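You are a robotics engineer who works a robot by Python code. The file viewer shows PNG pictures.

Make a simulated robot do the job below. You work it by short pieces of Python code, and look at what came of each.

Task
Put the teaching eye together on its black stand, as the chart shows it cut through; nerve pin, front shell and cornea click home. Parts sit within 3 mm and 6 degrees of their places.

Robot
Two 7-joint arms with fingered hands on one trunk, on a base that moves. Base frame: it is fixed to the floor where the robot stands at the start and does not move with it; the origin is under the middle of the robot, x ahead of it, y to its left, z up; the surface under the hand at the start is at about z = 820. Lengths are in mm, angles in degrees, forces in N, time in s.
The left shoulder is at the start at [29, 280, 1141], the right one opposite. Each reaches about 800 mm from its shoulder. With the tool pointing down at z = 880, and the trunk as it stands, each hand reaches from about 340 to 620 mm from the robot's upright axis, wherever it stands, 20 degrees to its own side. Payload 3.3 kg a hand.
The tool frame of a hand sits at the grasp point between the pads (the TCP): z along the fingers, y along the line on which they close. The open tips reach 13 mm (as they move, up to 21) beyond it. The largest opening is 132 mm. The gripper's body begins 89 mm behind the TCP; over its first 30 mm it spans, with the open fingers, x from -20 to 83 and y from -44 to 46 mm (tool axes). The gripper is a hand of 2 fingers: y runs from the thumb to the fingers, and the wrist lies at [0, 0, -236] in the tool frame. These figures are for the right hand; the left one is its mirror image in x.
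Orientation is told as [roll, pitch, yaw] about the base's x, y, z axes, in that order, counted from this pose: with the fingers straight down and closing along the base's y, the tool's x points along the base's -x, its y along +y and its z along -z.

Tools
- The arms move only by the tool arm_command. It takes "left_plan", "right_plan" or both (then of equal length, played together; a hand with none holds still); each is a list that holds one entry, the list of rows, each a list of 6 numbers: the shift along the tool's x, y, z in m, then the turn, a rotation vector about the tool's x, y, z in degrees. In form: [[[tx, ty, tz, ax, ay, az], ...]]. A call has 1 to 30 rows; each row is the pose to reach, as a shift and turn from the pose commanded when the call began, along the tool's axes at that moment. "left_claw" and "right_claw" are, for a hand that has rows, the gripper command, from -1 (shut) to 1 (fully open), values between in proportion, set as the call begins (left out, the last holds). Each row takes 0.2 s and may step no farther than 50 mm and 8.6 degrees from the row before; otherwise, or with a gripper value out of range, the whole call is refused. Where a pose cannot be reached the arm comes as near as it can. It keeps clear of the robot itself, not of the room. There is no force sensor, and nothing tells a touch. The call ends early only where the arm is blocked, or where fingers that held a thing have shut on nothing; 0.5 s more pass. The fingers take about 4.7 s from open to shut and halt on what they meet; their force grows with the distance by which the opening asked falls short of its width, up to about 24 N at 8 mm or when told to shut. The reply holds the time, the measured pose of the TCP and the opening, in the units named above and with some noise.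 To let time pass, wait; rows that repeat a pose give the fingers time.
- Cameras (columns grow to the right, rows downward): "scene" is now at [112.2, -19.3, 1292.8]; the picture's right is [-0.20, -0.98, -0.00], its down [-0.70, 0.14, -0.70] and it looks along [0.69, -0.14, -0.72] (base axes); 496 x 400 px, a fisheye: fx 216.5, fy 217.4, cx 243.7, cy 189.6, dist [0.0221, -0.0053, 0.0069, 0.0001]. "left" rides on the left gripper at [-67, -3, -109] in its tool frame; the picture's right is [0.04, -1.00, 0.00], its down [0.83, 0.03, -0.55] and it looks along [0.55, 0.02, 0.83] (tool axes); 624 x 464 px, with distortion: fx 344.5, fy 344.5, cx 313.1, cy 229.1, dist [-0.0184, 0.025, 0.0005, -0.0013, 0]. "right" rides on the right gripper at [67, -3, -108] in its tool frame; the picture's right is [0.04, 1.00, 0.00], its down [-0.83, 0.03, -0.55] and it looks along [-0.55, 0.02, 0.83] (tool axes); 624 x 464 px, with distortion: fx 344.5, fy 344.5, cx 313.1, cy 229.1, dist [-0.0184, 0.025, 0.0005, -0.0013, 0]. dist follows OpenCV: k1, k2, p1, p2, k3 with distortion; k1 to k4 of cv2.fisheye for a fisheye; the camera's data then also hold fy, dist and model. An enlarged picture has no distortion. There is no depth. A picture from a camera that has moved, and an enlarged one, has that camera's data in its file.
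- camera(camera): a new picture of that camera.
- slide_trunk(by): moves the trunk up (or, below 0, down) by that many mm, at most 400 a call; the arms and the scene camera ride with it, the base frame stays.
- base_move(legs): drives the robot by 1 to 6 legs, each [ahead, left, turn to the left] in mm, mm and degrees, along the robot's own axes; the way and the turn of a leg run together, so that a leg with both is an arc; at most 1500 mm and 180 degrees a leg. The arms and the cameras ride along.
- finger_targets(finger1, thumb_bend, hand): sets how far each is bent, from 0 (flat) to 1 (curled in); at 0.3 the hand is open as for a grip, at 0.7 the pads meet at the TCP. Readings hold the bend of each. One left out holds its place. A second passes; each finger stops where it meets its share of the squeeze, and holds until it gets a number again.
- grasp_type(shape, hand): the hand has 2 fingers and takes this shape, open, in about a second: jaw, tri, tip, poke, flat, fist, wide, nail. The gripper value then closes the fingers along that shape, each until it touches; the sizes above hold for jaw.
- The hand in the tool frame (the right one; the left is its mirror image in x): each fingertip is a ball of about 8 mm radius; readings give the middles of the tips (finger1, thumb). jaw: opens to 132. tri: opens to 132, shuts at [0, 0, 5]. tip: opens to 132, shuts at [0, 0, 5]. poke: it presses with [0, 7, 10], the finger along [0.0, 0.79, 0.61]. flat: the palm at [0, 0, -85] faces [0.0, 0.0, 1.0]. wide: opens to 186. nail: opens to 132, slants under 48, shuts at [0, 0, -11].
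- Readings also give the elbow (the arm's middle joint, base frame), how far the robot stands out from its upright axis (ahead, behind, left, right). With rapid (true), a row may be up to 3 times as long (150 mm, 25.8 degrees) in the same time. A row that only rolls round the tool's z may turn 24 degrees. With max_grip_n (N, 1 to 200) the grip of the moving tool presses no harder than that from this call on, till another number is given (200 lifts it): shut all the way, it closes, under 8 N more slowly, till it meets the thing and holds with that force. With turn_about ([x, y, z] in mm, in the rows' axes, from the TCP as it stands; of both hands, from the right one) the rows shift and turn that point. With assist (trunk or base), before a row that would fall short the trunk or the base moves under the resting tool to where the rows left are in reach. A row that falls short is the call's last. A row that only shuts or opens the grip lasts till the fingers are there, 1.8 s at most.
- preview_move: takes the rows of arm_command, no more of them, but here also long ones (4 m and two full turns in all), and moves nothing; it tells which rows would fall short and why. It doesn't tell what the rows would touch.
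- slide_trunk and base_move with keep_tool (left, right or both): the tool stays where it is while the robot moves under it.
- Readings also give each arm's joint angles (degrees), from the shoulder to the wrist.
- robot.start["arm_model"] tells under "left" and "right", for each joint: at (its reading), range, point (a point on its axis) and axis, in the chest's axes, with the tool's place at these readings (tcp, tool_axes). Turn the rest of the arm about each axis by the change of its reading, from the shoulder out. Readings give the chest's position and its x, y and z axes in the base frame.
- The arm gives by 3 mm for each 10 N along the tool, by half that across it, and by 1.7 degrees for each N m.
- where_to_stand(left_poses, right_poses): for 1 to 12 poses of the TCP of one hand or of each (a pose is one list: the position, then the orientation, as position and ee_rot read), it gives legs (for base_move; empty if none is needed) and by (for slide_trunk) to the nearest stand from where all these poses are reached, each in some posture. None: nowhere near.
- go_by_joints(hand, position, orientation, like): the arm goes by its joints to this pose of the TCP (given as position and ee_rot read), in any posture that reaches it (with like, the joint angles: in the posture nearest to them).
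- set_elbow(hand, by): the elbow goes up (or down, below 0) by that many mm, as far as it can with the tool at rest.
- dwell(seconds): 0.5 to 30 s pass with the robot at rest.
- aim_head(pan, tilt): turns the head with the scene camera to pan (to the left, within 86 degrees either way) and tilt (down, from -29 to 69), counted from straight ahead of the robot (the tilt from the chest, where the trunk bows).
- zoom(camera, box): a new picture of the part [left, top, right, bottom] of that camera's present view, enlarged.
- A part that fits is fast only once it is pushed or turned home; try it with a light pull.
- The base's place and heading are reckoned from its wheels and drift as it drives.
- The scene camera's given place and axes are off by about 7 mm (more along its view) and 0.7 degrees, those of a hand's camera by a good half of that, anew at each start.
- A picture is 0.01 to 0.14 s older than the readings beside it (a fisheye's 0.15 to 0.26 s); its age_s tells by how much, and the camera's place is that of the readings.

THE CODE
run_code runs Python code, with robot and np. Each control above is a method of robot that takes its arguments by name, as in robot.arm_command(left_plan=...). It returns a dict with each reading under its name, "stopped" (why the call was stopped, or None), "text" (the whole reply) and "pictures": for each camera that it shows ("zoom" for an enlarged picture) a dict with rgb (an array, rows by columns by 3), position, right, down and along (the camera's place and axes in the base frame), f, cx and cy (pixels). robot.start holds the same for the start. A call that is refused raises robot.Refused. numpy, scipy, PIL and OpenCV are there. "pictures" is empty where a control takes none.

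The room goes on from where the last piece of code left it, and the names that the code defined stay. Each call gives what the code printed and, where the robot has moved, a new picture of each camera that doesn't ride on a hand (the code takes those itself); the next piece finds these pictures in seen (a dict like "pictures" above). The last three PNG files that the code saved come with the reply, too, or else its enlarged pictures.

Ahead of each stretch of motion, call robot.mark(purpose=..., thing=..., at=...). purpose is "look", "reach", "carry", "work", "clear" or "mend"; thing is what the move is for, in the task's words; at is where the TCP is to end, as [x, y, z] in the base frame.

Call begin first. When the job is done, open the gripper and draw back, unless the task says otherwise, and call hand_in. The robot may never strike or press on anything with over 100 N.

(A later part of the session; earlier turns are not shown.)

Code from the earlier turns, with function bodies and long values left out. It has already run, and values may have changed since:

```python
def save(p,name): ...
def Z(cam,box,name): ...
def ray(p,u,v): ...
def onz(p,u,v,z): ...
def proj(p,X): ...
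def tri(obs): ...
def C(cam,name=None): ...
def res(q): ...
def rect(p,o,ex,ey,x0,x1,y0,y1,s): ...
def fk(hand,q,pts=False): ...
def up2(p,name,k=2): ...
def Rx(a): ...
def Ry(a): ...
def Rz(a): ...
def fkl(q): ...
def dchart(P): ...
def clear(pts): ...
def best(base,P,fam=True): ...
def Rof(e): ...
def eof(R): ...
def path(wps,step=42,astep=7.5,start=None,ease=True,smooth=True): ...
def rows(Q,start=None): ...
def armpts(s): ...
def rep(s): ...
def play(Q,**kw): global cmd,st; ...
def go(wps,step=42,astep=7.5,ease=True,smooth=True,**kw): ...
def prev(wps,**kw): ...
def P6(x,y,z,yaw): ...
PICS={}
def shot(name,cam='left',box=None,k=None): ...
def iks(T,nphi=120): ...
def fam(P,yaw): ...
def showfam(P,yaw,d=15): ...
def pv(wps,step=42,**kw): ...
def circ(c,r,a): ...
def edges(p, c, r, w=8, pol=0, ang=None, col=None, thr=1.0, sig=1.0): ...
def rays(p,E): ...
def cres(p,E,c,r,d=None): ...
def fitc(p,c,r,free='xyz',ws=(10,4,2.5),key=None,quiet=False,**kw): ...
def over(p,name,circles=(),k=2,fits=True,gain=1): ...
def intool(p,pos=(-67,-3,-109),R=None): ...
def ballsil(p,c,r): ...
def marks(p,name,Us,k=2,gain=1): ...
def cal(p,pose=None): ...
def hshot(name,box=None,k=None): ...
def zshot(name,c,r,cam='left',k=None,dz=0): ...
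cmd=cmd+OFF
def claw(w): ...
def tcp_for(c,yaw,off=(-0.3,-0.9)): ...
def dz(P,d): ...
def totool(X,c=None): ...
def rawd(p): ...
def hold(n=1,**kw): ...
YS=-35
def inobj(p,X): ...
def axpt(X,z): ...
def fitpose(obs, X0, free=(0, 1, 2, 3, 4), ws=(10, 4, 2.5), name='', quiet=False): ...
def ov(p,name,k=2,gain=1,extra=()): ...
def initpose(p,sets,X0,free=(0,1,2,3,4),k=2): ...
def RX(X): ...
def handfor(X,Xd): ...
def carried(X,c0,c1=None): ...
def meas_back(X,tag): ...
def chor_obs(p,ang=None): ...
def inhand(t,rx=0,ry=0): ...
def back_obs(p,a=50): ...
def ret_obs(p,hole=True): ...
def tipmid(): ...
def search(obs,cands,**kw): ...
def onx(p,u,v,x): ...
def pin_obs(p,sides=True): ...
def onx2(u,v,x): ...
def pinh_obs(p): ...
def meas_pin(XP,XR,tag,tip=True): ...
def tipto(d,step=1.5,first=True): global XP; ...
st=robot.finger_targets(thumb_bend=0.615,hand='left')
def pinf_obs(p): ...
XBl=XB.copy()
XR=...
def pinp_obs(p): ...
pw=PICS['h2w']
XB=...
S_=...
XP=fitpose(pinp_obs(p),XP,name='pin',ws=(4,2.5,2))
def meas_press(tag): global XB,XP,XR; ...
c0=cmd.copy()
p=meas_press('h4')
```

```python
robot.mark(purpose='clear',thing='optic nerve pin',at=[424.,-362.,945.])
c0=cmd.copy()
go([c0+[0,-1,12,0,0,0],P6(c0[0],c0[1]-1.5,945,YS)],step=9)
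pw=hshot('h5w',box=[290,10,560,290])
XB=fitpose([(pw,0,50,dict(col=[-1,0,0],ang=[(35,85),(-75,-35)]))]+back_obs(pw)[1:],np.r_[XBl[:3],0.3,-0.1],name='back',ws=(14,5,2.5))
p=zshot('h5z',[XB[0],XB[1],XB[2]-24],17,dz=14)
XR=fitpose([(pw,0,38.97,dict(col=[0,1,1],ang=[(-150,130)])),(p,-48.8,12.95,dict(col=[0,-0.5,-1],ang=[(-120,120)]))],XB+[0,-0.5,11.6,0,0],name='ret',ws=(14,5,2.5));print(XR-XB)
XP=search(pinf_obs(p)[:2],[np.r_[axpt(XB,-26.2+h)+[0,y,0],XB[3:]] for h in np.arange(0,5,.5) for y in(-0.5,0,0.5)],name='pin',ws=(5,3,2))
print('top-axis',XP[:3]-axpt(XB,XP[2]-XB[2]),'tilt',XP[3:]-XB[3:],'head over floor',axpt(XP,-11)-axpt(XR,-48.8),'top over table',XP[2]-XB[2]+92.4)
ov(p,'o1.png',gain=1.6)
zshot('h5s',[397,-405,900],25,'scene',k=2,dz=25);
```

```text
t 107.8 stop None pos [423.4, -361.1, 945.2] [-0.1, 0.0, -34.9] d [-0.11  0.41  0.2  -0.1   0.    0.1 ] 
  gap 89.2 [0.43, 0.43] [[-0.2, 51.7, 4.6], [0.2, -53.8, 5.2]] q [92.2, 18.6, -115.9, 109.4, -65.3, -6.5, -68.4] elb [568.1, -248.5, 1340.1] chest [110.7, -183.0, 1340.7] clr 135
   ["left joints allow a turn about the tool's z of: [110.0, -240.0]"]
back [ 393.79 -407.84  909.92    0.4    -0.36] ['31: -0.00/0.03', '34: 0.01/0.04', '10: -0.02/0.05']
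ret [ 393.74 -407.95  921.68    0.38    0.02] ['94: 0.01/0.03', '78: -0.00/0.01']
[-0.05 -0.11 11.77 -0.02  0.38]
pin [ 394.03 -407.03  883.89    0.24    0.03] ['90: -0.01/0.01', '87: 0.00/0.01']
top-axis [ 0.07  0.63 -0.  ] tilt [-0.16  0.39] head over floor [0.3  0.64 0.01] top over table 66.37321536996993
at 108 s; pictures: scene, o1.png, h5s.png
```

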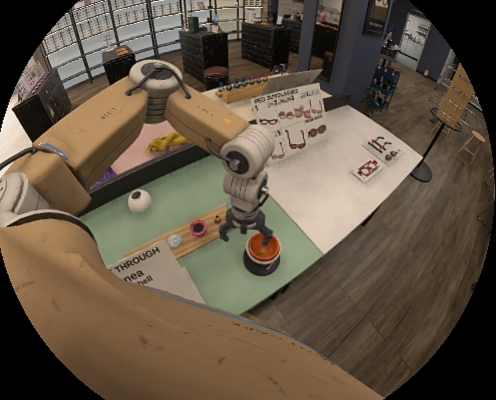

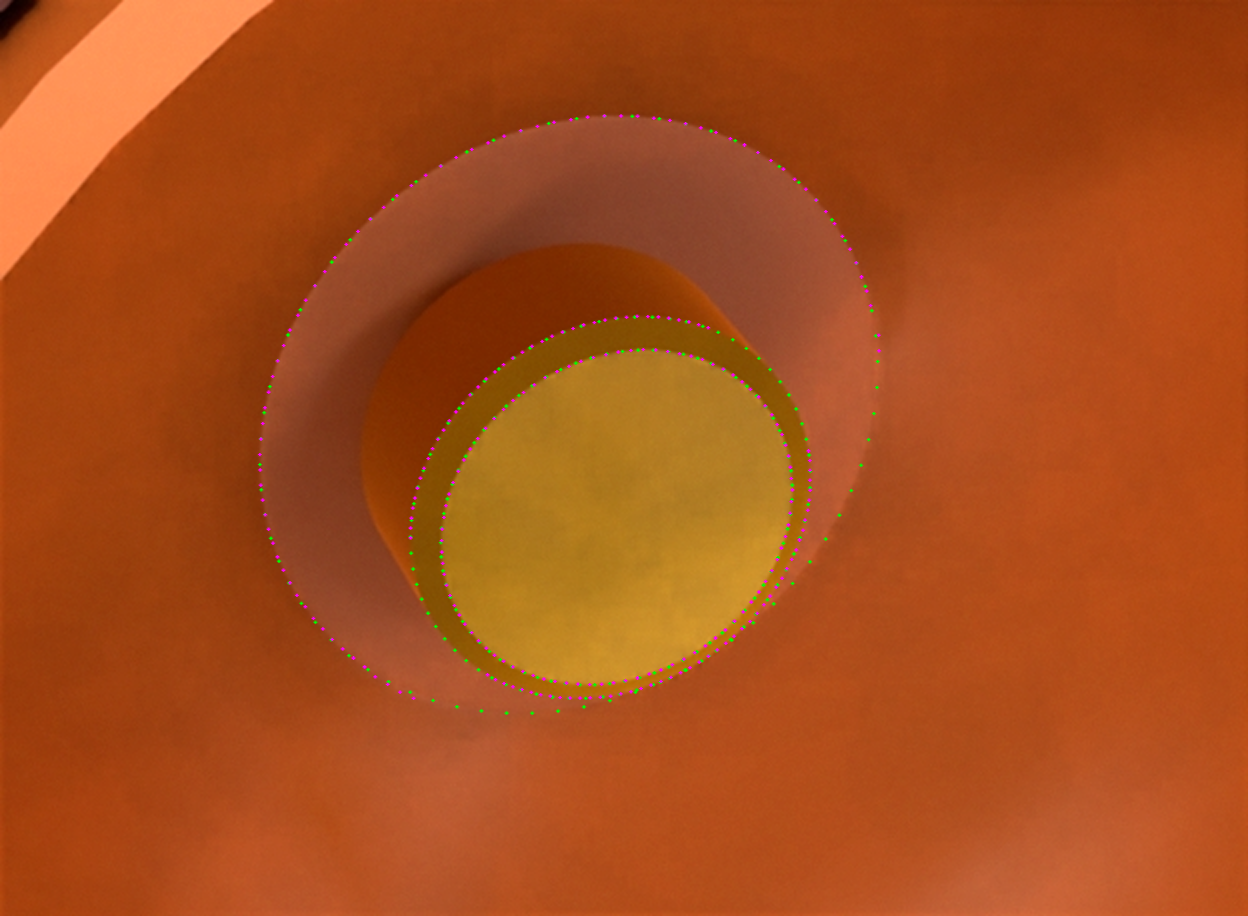

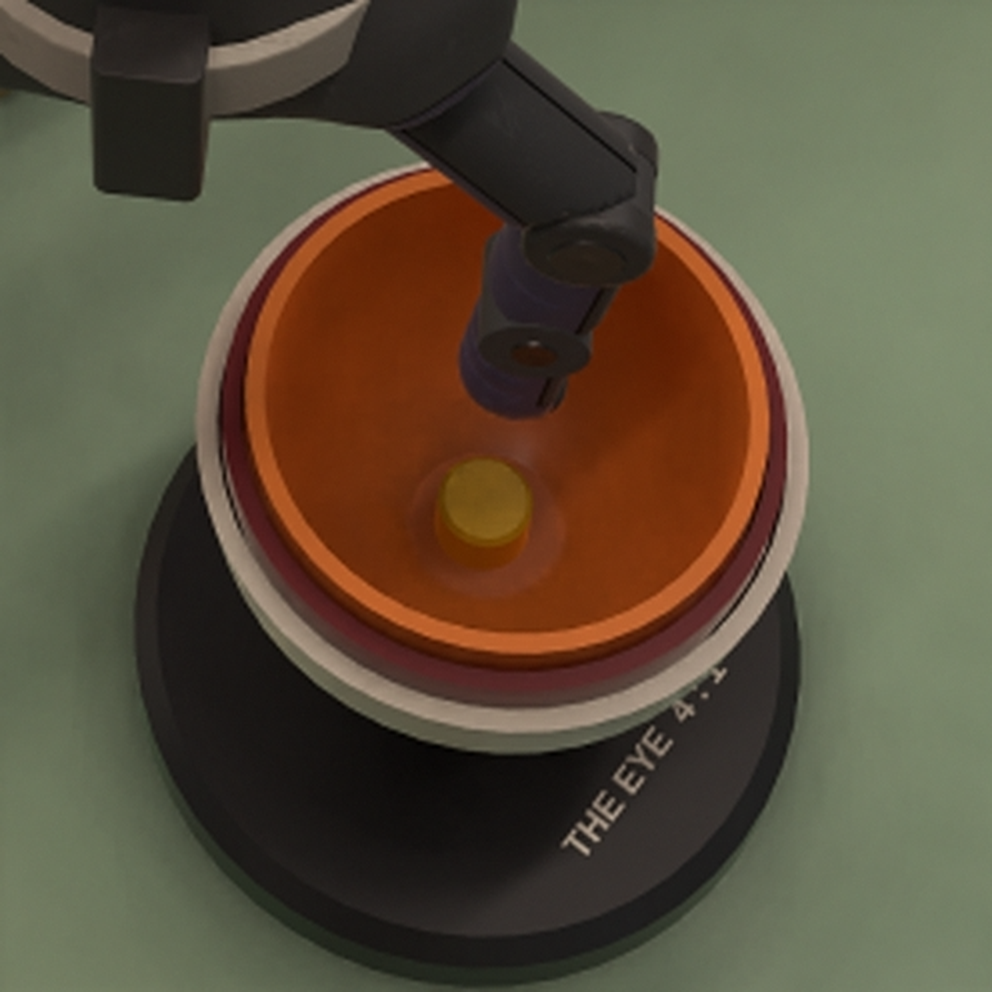

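```python
XC=fitpose([(pw,0,42.6,dict(pol=1,ang=[(-40,50)],wmax=6)),(pw,0,45.6,dict(col=[-0.6,1,0],ang=[(30,100),(-90,-50)]))],XB+[0,-0.8,6,0,0],free=(0,1),name='chor');print(XC-XB)
pv_=PICS['g0v']
XV=initpose(pv_,[(0,28.9,[(230,180),(245,330),(325,503),(450,600),(620,638),(262,10),(1088,40)])],[597,-415,895,0,0],free=(0,1,2));print(XV)
XV=initpose(pv_,[(7.2,19.3,[(670,506),(540,470),(800,478),(930,388),(1030,220),(1058,50)])],XV,free=(0,1,2));print(XV)
robot.mark(purpose='reach',thing='vitreous ball',at=[float(XV[0]),float(XV[1]),float(XV[2]+13)])
G=tcp_for([XV[0],XV[1],XV[2]+38],-42,off=(0.7,-1.0))
go([P6(500,-385,955,-38),G],step=24,left_claw=claw(52))
b=hshot('v0');p=zshot('v0z',XV[:3],42,dz=30,k=2)
```

```text
chor [ 393.95 -407.86  915.92    0.4    -0.36] ['30: -0.01/0.05', '33: 0.04/0.05']
[ 0.16 -0.02  6.    0.    0.  ]
[ 588.51 -420.79  872.41    0.      0.  ]
[ 587.92 -422.4   877.19    0.      0.  ]
t 110.8 stop None pos [589.7, -422.6, 915.3] [0.0, 0.2, -41.8] d [ 0.59 -0.47  0.11  0.    0.2   0.2 ] 
  gap 51.4 [0.54, 0.54] [[-0.5, 34.5, 6.2], [-1.1, -34.3, 4.9]] q [90.1, 19.9, -126.6, 66.4, -55.7, 13.8, -113.4] elb [571.0, -240.0, 1326.0] chest [110.6, -183.8, 1339.3] clr 185
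   ["left joints allow a turn about the tool's z of: [70.0, -310.0]"]
at 111 s; pictures: scene, v0z.png
```

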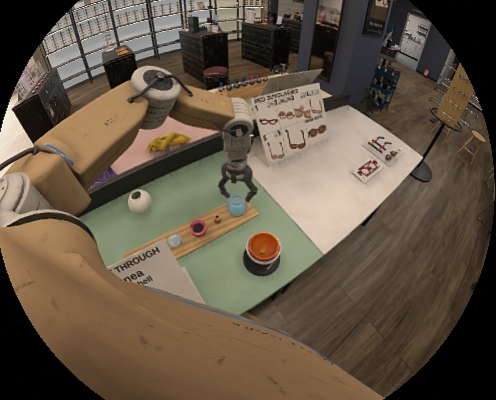

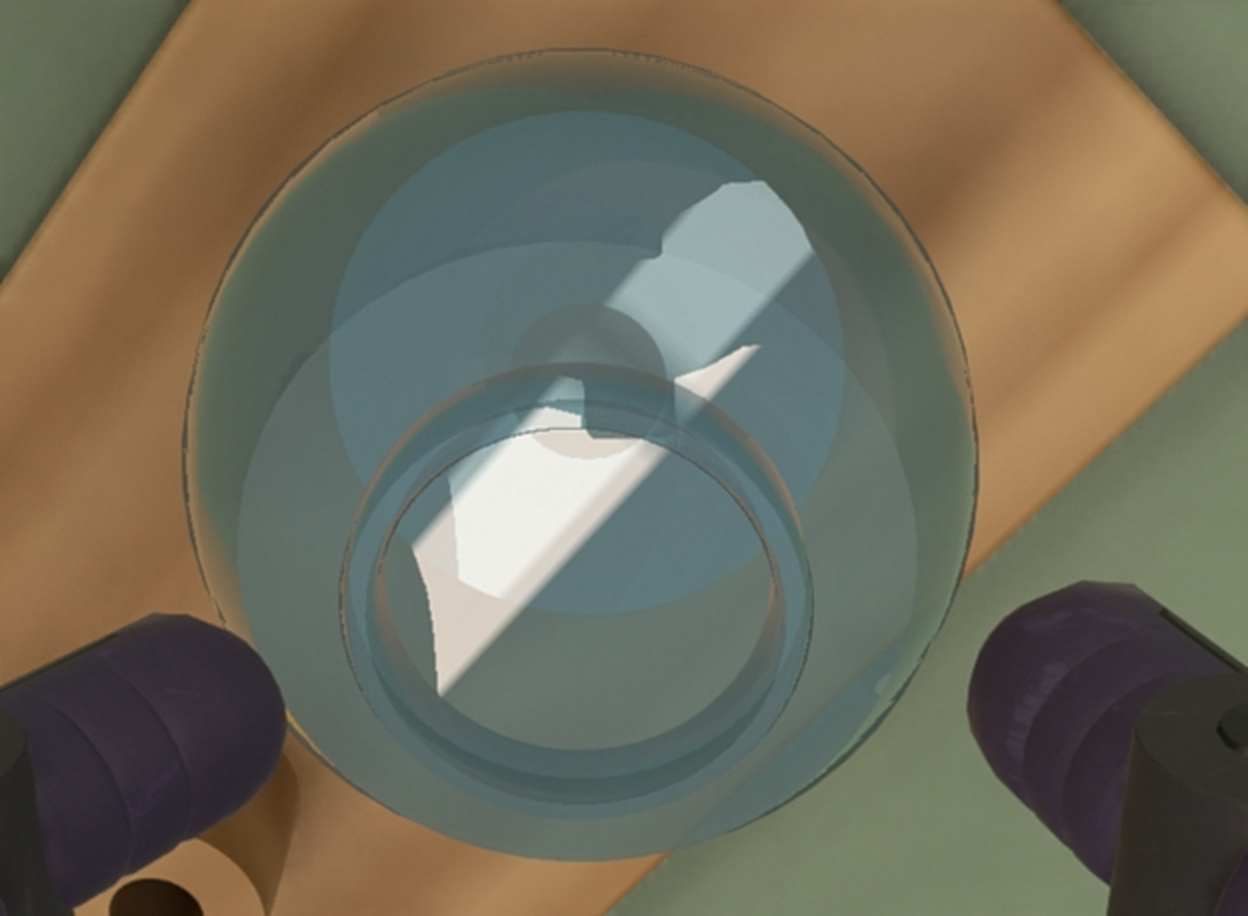

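```python
S_=[(0,28.9,[(237,540),(570,241),(917,550),(575,860),(330,330),(830,340)])]
XV=initpose(p,S_,[597,-415,890,0,0],free=(0,1,2));print(XV,totool(XV))
def vit_obs(p,a=None): return [(p,0,28.9,dict(col=[0,0,-1],ang=a or [(-80,80),(150,210)],thr=0.3)),(p,0,16.6,dict(pol=-1,ang=[(120,240)],thr=0.3,wmax=5)),(p,0,19.3,dict(col=[0,0,1],ang=[(-60,60)],thr=0.3,wmax=5))]
XV=fitpose(vit_obs(p)[:1],XV,free=(0,1,2),name='vit',ws=(4,2.5));print(totool(XV))
fitc(p,XV[:3],16.6,'xyr',pol=-1,ang=[(110,250)],thr=0.3,ws=(4,2),key='in')
fitc(p,XV[:3],19.3,'xyr',col=[0,0,1],ang=[(-65,65)],thr=0.3,ws=(4,2),key='out')
XV=fitpose(vit_obs(p),XV,name='vit',ws=(4,2.5));print(totool(XV))
ov(p,'o1.png',extra=[ballsil(p,axpt(XV,-24.8),37.9),proj(p,circ(axpt(XV,7.2),19.3,np.arange(0,360,6.)))])
```

```text
[ 592.61 -421.52  889.28    0.      0.  ] [-2.2   2.8  25.91]
vit [ 592.53 -421.36  889.57    0.      0.  ] ['70: -0.00/0.03']
[-2.03  2.86 25.61]
v0z in [ 592.68 -421.46  889.57   16.41] n 46/47 rms 0.01
v0z out [ 592.72 -421.46  889.57   19.38] n 44/44 rms 0.04
vit [ 592.48 -421.29  888.71    0.46   -0.  ] ['65: -0.07/0.09', '38: 0.01/0.01', '40: 0.06/0.06']
[-1.95  2.88 26.47]
at 111 s; pictures: o1.png
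```

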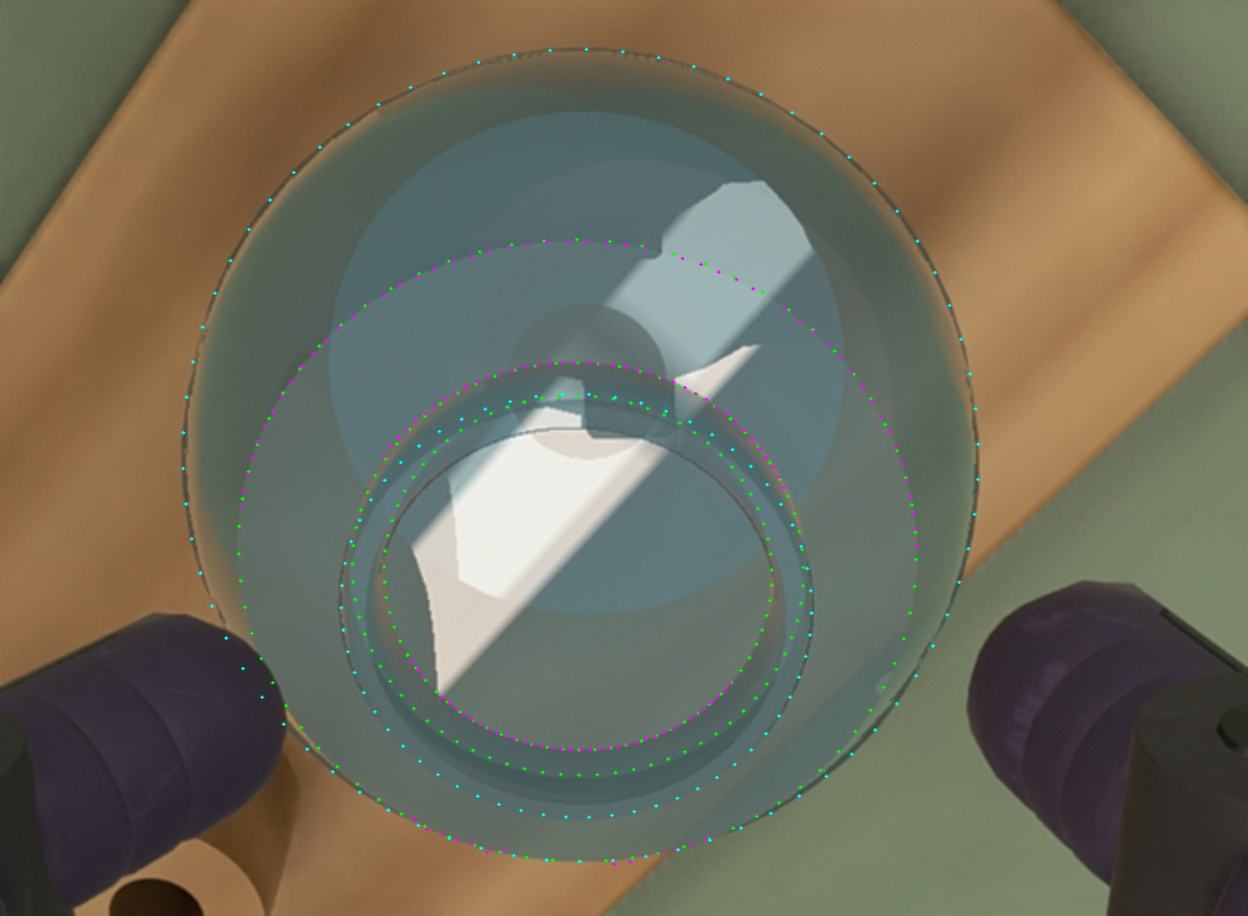

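```python
def vit_obs(p,a=None): return [(p,0,29.0,dict(col=[0,0,-1],ang=a or [(-60,60),(150,210)],thr=0.3)),(p,0,16.47,dict(pol=-1,ang=[(120,240)],thr=0.3,wmax=6)),(p,0,19.45,dict(col=[0,0,1],ang=[(-55,55)],thr=0.3,wmax=6))]
XV=fitpose(vit_obs(p),np.r_[XV[:3],0.3,-0.2],free=(0,1,2),name='vit',ws=(4,2.5))
G=tcp_for([XV[0],XV[1],XV[2]+13.3],-42,off=(0.6,-1.0))
go([dz(G,7),G],step=4,left_claw=claw(47),max_grip_n=9)
p=zshot('v1z',XV[:3],42,dz=30);XV=search(vit_obs(p),[XV+[x,y,z,0,0] for x in(-.7,0,.7) for y in(-.7,0,.7) for z in (0,)],free=(0,1,2),name='vit',ws=(8,4,2.5));t=totool(XV);print(t)
ov(p,'o1.png',extra=[ballsil(p,axpt(XV,-24.8),37.9)])
```

```text
vit [ 592.37 -421.16  888.74    0.3    -0.2 ] ['59: -0.03/0.06', '39: 0.01/0.02', '37: 0.10/0.10']
t 112.2 stop None pos [594.6, -422.4, 902.9] [0.0, 0.2, -41.8] d [ 1.12 -1.58  0.86  0.    0.2   0.2 ] 
  gap 47.2 [0.56, 0.56] [[0.0, 31.1, 5.0], [0.1, -32.2, 4.3]] q [88.3, 19.3, -127.4, 63.7, -54.3, 14.1, -114.7] elb [571.7, -241.2, 1315.4] chest [110.6, -183.7, 1339.3] clr 180
   ["left joints allow a turn about the tool's z of: [70.0, -320.0]"]
vit [ 592.35 -421.3   888.69    0.3    -0.2 ] ['54: -0.03/0.05', '40: 0.01/0.01', '32: 0.08/0.08']
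[ 0.52 -1.12 13.36]
at 112 s; pictures: scene, o1.png
```

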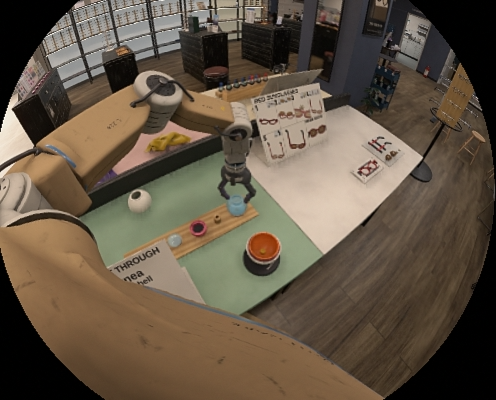

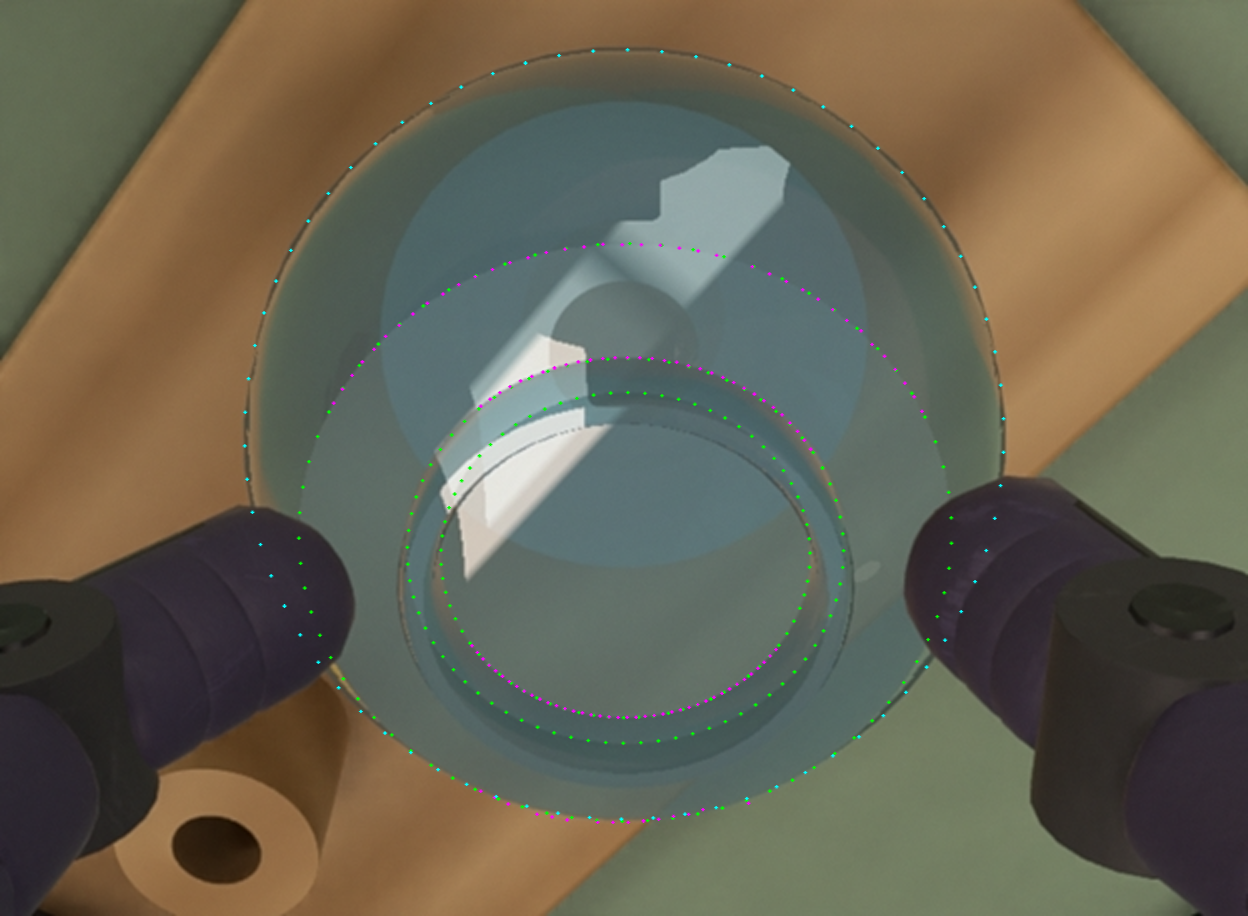

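```python
def meas_vit(X,tag,box=[170,60,460,300],free=(0,1,2,3,4)):
    p=hshot(tag,box=box)
    X=search(vit_obs(p),[X+np.r_[Rof(cmd[3:])@[0,y,z],0,0] for y in(-1.5,0,1.5) for z in (-1,0,1,2.5)],free=free,name='vit',ws=(8,4,2.5));print('in tool',totool(X))
    ov(p,'o1.png',extra=[ballsil(p,axpt(X,-24.8),37.9)]);return X,p
G=dz(cmd,-1)
play([G]*4,left_claw=-1,max_grip_n=9)
XV,p=meas_vit(XV,'v2z');t0=totool(XV)
if 30<st['left_finger_gap']<39 and t0[2]<14.5:
    robot.mark(purpose='carry',thing='vitreous ball',at=[395.,-407.,949.])
    c0=cmd.copy();go([dz(cmd,6)],step=2)
    XV,p=meas_vit(carried(XV,c0),'v3z')
```

```text
t 113.3 stop None pos [594.7, -422.8, 903.3] [0.1, 0.1, -41.9] d [ 1.22 -1.98  2.26  0.1   0.1   0.1 ] 
  gap 40.6 [0.57, 0.59] [[-0.5, 30.1, 5.3], [0.5, -27.0, 4.6]] q [88.2, 19.1, -127.4, 63.3, -54.3, 14.4, -114.8] elb [569.8, -244.4, 1311.9] chest [111.0, -182.9, 1340.9] clr 181
   ["left joints allow a turn about the tool's z of: [70.0, -320.0]"]
vit [ 592.1  -420.78  886.96    0.65    0.11] ['54: -0.04/0.06', '40: 0.01/0.02', '32: 0.05/0.05']
in tool [ 1.06 -0.9  14.08]
at 113 s; pictures: scene, o1.png
```

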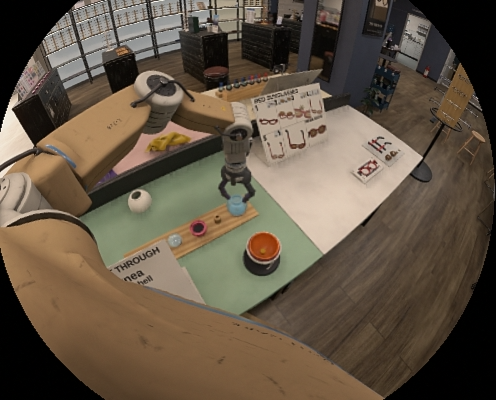

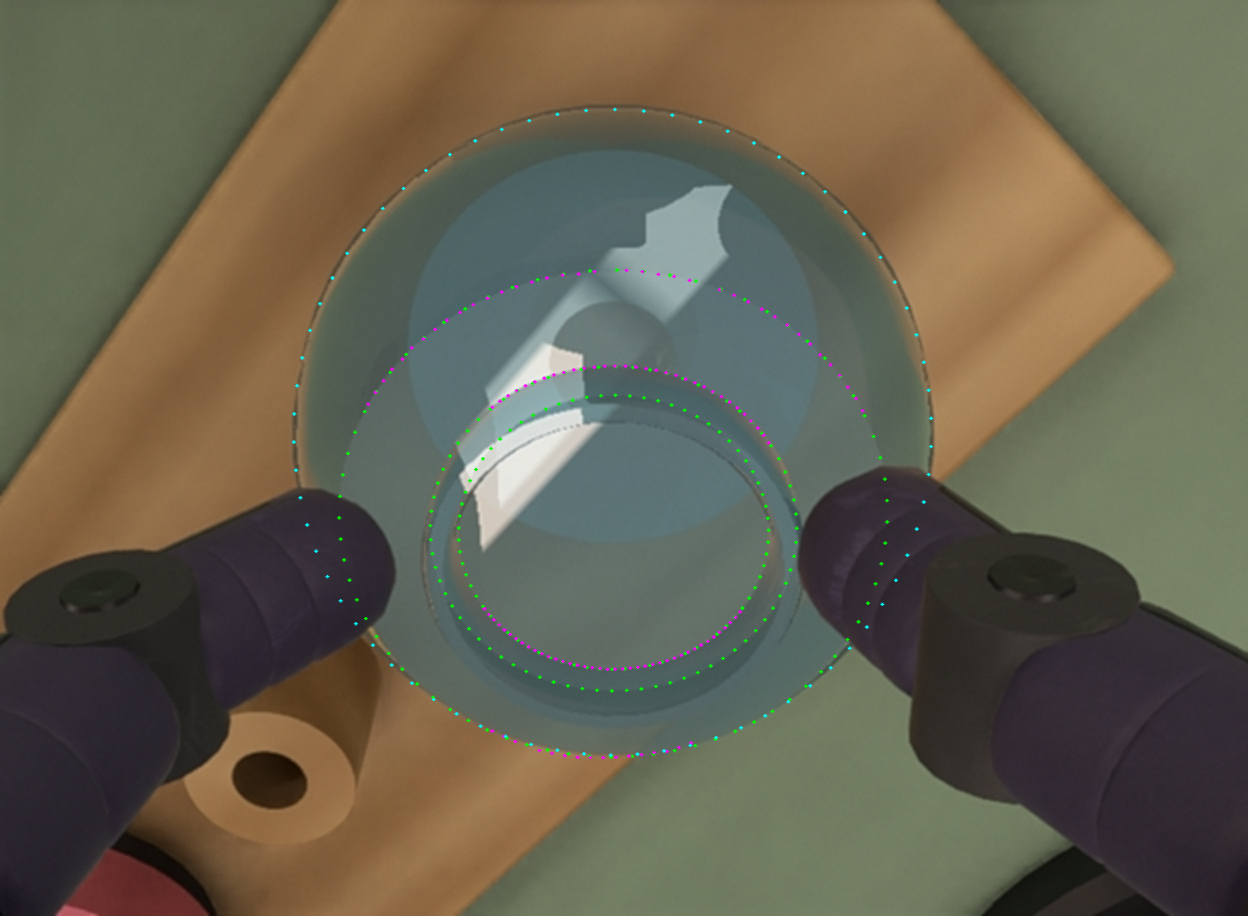

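```python
c0=cmd.copy()
play([dz(c0,1.0),dz(c0,1.7),dz(c0,1.7),dz(c0,1.7)],left_claw=-1,max_grip_n=10)
XV,p=meas_vit(XV+[0,0,1,0,0],'v3z');t0=totool(XV)
```

```text
t 114.2 stop None pos [593.1, -422.3, 902.5] [0.1, 0.0, -41.9] d [-0.38 -1.48 -0.24  0.1   0.    0.1 ] 
  gap 40.6 [0.57, 0.59] [[-0.5, 30.1, 5.3], [0.4, -26.2, 4.4]] q [88.4, 19.2, -127.3, 63.8, -54.4, 14.1, -114.6] elb [569.9, -243.2, 1314.0] chest [111.3, -183.3, 1340.9] clr 182
   ["left joints allow a turn about the tool's z of: [70.0, -320.0]"]
vit [ 592.3  -420.85  888.21    0.59   -0.04] ['54: -0.06/0.08', '40: 0.00/0.03', '37: 0.04/0.04']
in tool [ 0.86 -0.81 14.53]
at 114 s; pictures: scene, o1.png
```

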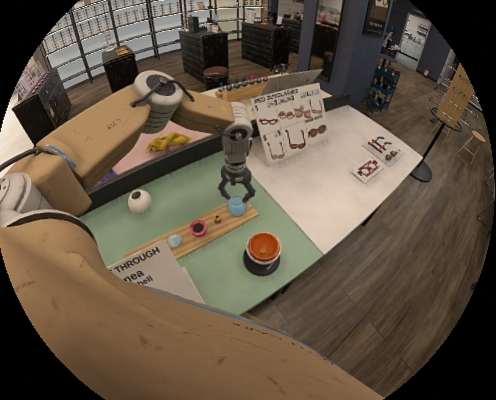

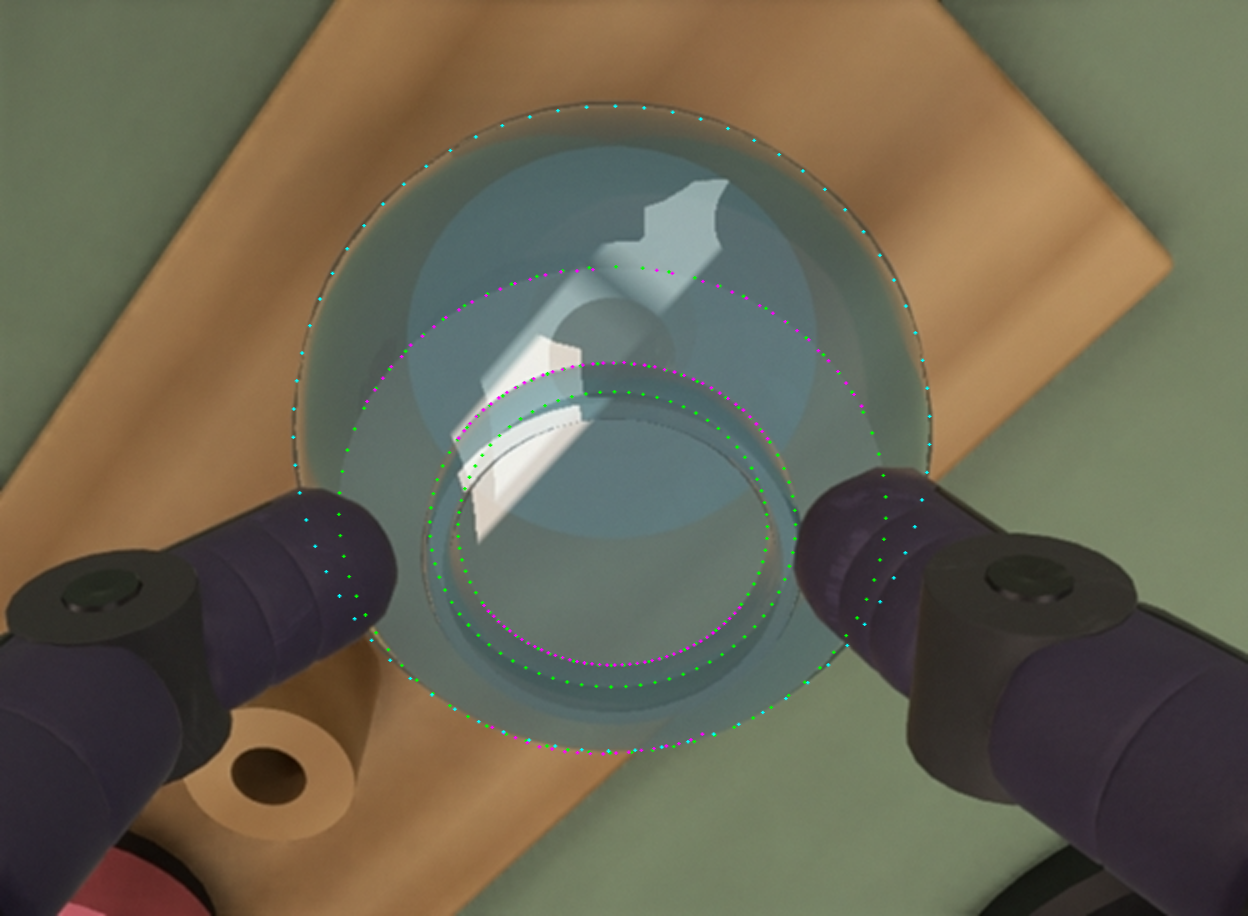

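```python
ps=zshot('v4s',[594,-420,905],35,'scene',dz=20);over(ps,'o1.png',gain=1.5)
p1=hshot('v4a',box=[190,170,294,248]);p2=hshot('v4b',box=[335,165,439,243])
for q_,i in((p1,0),(p2,1)):
    qq=intool(q_);tp=np.array(st['left_fingertips'][i]);tp[0]=0
    marks(q_,'o%d.png'%(i+2),[ballsil(qq,tp,8.2)],gain=1.8)
```

```text
at 114 s; pictures: o1.png, o2.png, o3.png
```

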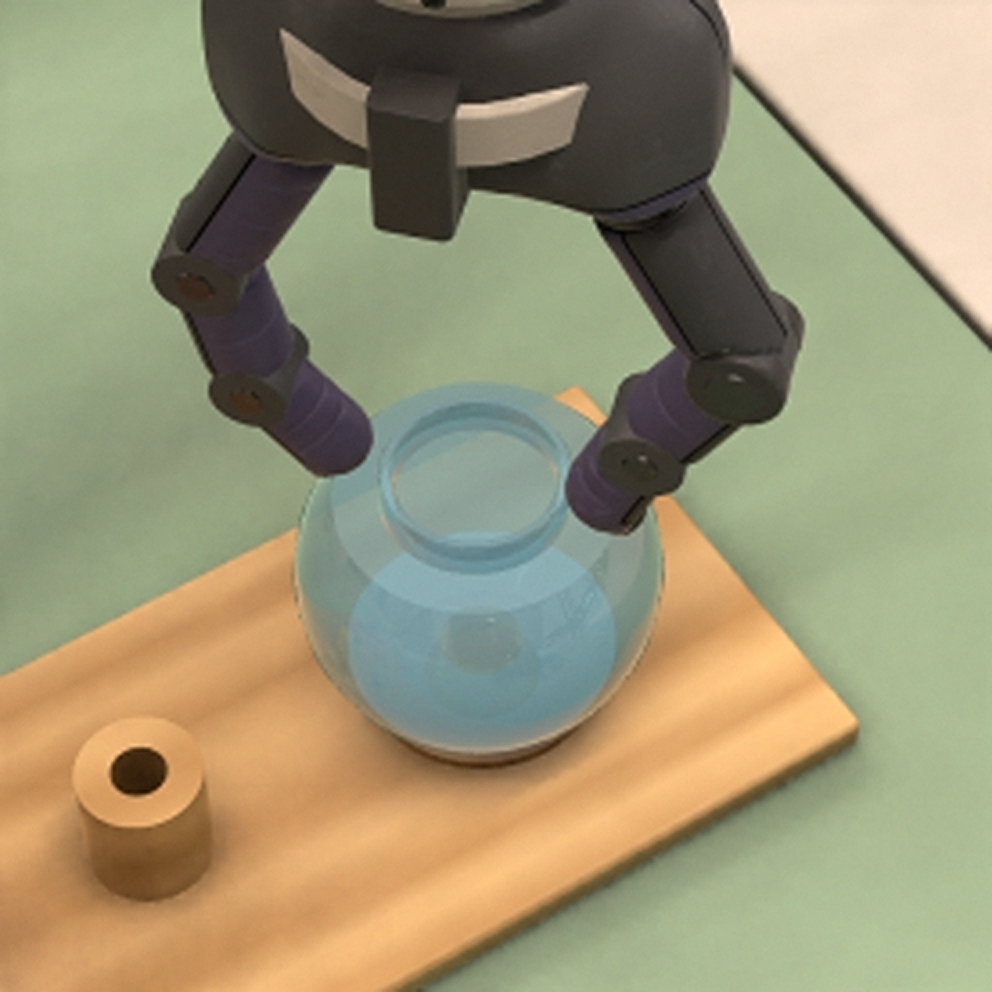

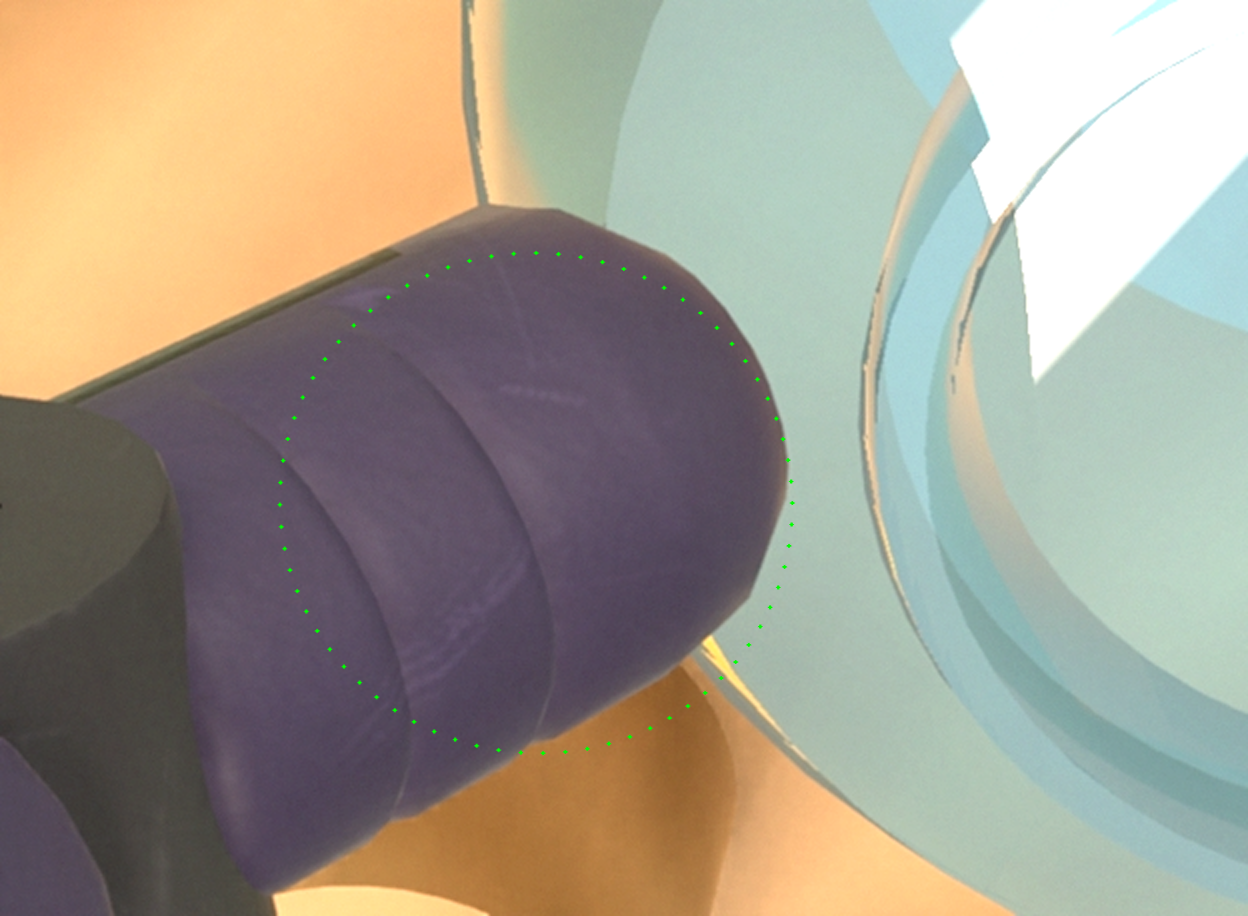

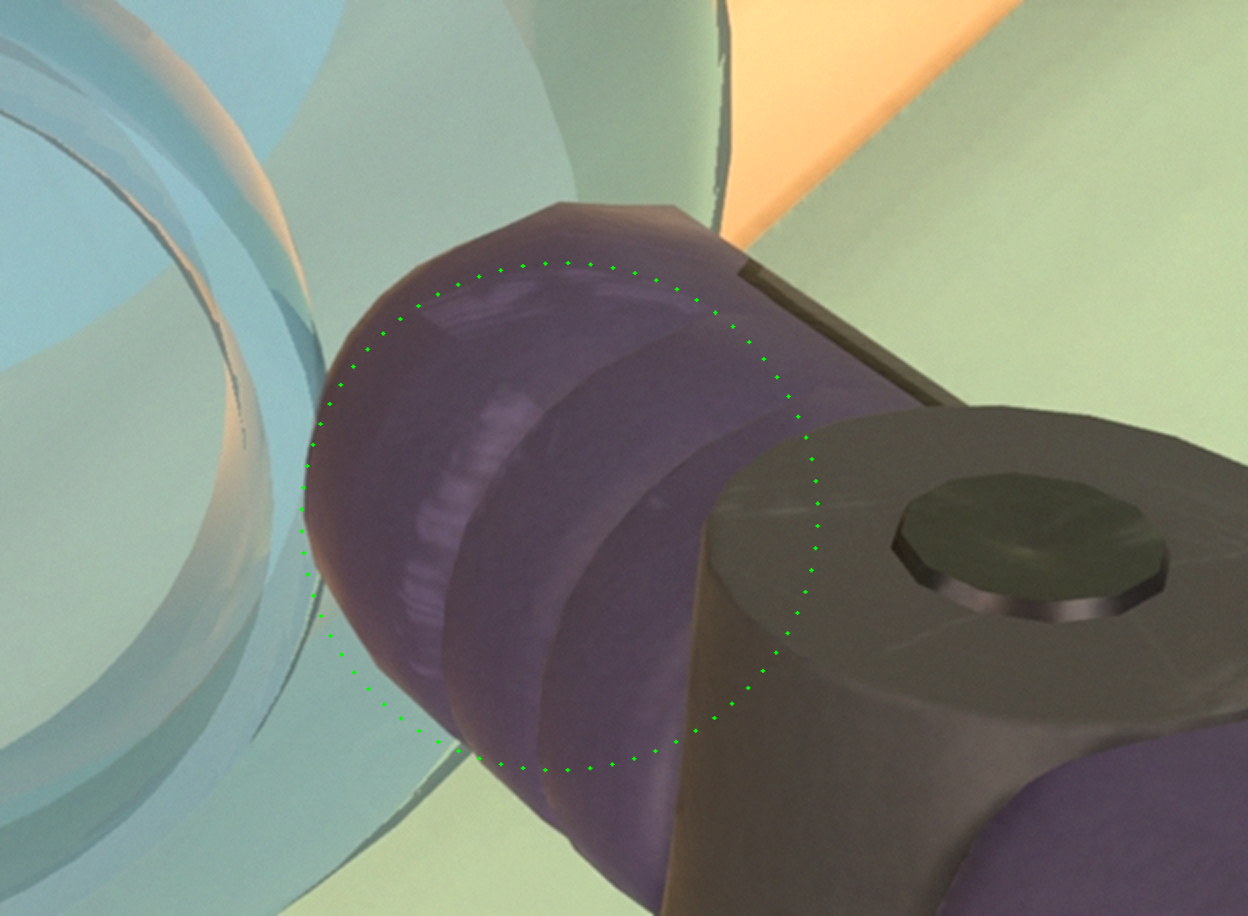

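```python
st=robot.finger_targets(finger1=0.7,thumb_bend=0.7,hand='left');rep(st)
XV,p=meas_vit(XV,'v5z');t0=totool(XV)
```

```text
t 115.1 stop None pos [593.9, -422.0, 905.2] [0.1, 0.1, -41.8] d [ 0.42 -1.18  2.46  0.1   0.1   0.2 ] 
  gap 40.4 [0.56, 0.62] [[0.1, 29.6, 8.0], [-0.2, -24.7, 6.8]] q [88.6, 19.1, -127.3, 63.8, -54.7, 14.2, -114.5] elb [570.9, -244.2, 1317.0] chest [110.6, -183.0, 1340.9] clr 182
vit [ 592.7  -420.46  886.1     0.43    0.21] ['57: -0.05/0.07', '40: 0.01/0.01', '37: 0.05/0.05']
in tool [ 0.82 -0.26 16.64]
at 115 s; pictures: scene, o1.png
```

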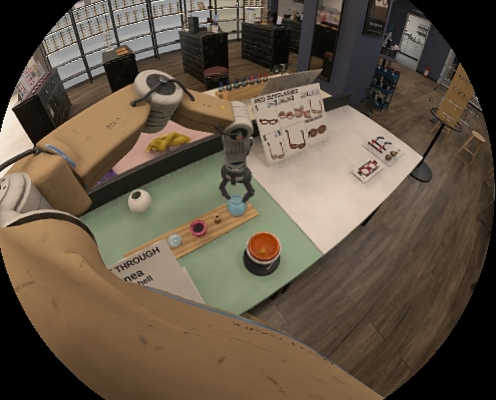

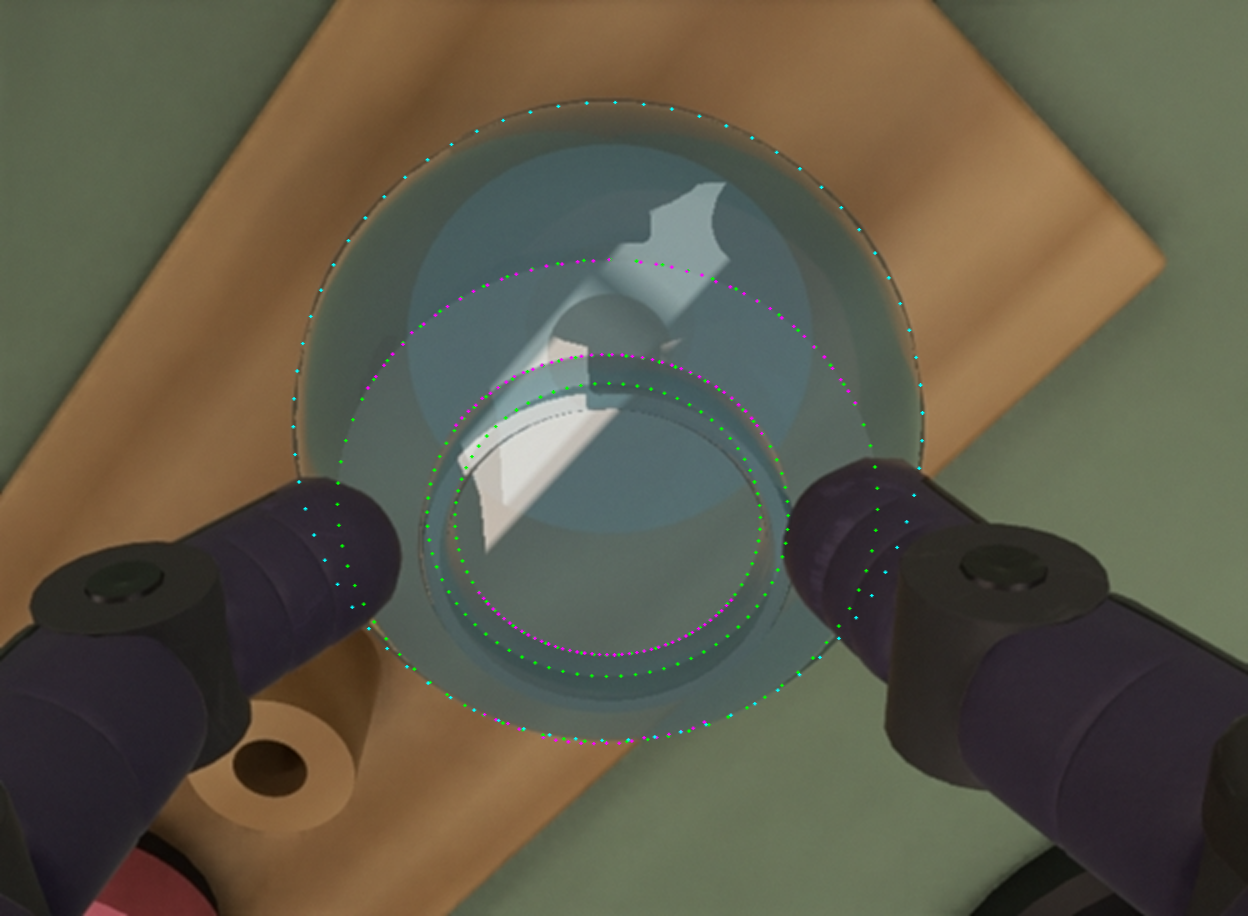

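```python
robot.mark(purpose='mend',thing='vitreous ball',at=[593.,-421.,903.])
G=dz(cmd,0.7)
play([G]*3,left_claw=claw(45),max_grip_n=13)
XV,p=meas_vit(XV+[0,0,2,0,0],'v6z');t0=totool(XV)
```

```text
t 116.6 stop None pos [593.2, -421.2, 902.6] [0.1, 0.2, -41.8] d [-0.28 -0.38 -0.84  0.1   0.2   0.2 ] 
  gap 45.4 [0.56, 0.56] [[0.0, 30.2, 4.7], [-0.4, -31.8, 5.1]] q [88.3, 19.2, -127.3, 63.7, -54.4, 14.2, -114.6] elb [573.1, -241.7, 1315.6] chest [111.0, -183.6, 1340.7] clr 181
   ["left joints allow a turn about the tool's z of: [70.0, -320.0]"]
vit [ 592.59 -420.44  889.05    0.75    0.11] ['55: -0.04/0.08', '40: -0.00/0.02', '36: 0.04/0.04']
in tool [ 0.92 -0.32 14.4 ]
at 117 s; pictures: scene, o1.png
```

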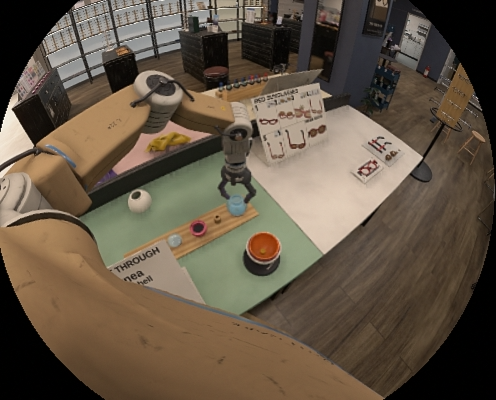

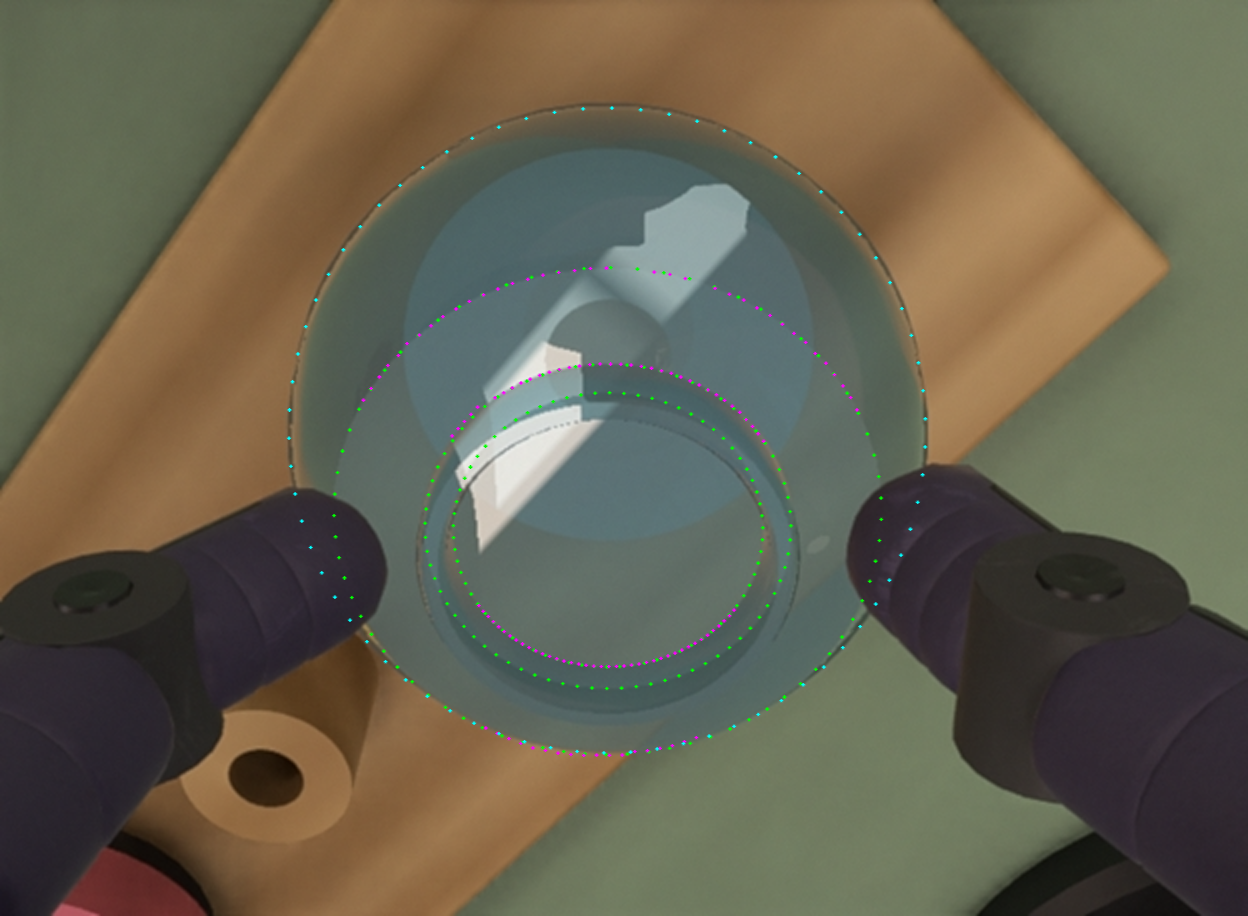

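```python
G=dz(cmd,1.3)
play([G]*2)
XV,p=meas_vit(XV,'v7z');t0=totool(XV)
if t0[2]>14.9:
    hold(1,left_claw=claw(38.5))
    XV,p=meas_vit(XV,'v8z');t0=totool(XV)
```

```text
t 117.3 stop None pos [592.9, -421.5, 903.5] [0.1, 0.2, -41.9] d [-0.58 -0.68 -1.24  0.1   0.2   0.1 ] 
  gap 45.1 [0.56, 0.56] [[0.0, 30.2, 4.7], [0.5, -30.8, 4.7]] q [88.6, 19.6, -127.2, 64.4, -54.5, 13.9, -114.4] elb [569.6, -239.0, 1314.7] chest [111.0, -183.6, 1340.7] clr 182
   ["left joints allow a turn about the tool's z of: [70.0, -310.0]"]
vit [ 593.06 -421.38  889.04    0.6     0.04] ['57: -0.05/0.08', '40: 0.00/0.02', '37: 0.05/0.05']
in tool [-0.06 -0.7  15.7 ]
t 118.2 stop None pos [593.1, -421.6, 903.6] [0.0, 0.2, -41.8] d [-0.38 -0.78 -1.14  0.    0.2   0.2 ] 
  gap 38.0 [0.58, 0.59] [[-0.1, 27.2, 5.3], [0.3, -27.8, 4.7]] q [88.6, 19.5, -127.2, 64.3, -54.5, 14.0, -114.5] elb [569.6, -239.0, 1314.7] chest [111.0, -183.5, 1340.7] clr 182
   ["left joints allow a turn about the tool's z of: [70.0, -310.0]"]
vit [ 592.83 -421.39  888.85    0.6     0.12] ['57: -0.04/0.08', '40: 0.00/0.02', '37: 0.05/0.05']
in tool [ 0.1  -0.86 15.9 ]
at 118 s; pictures: scene, o1.png
```

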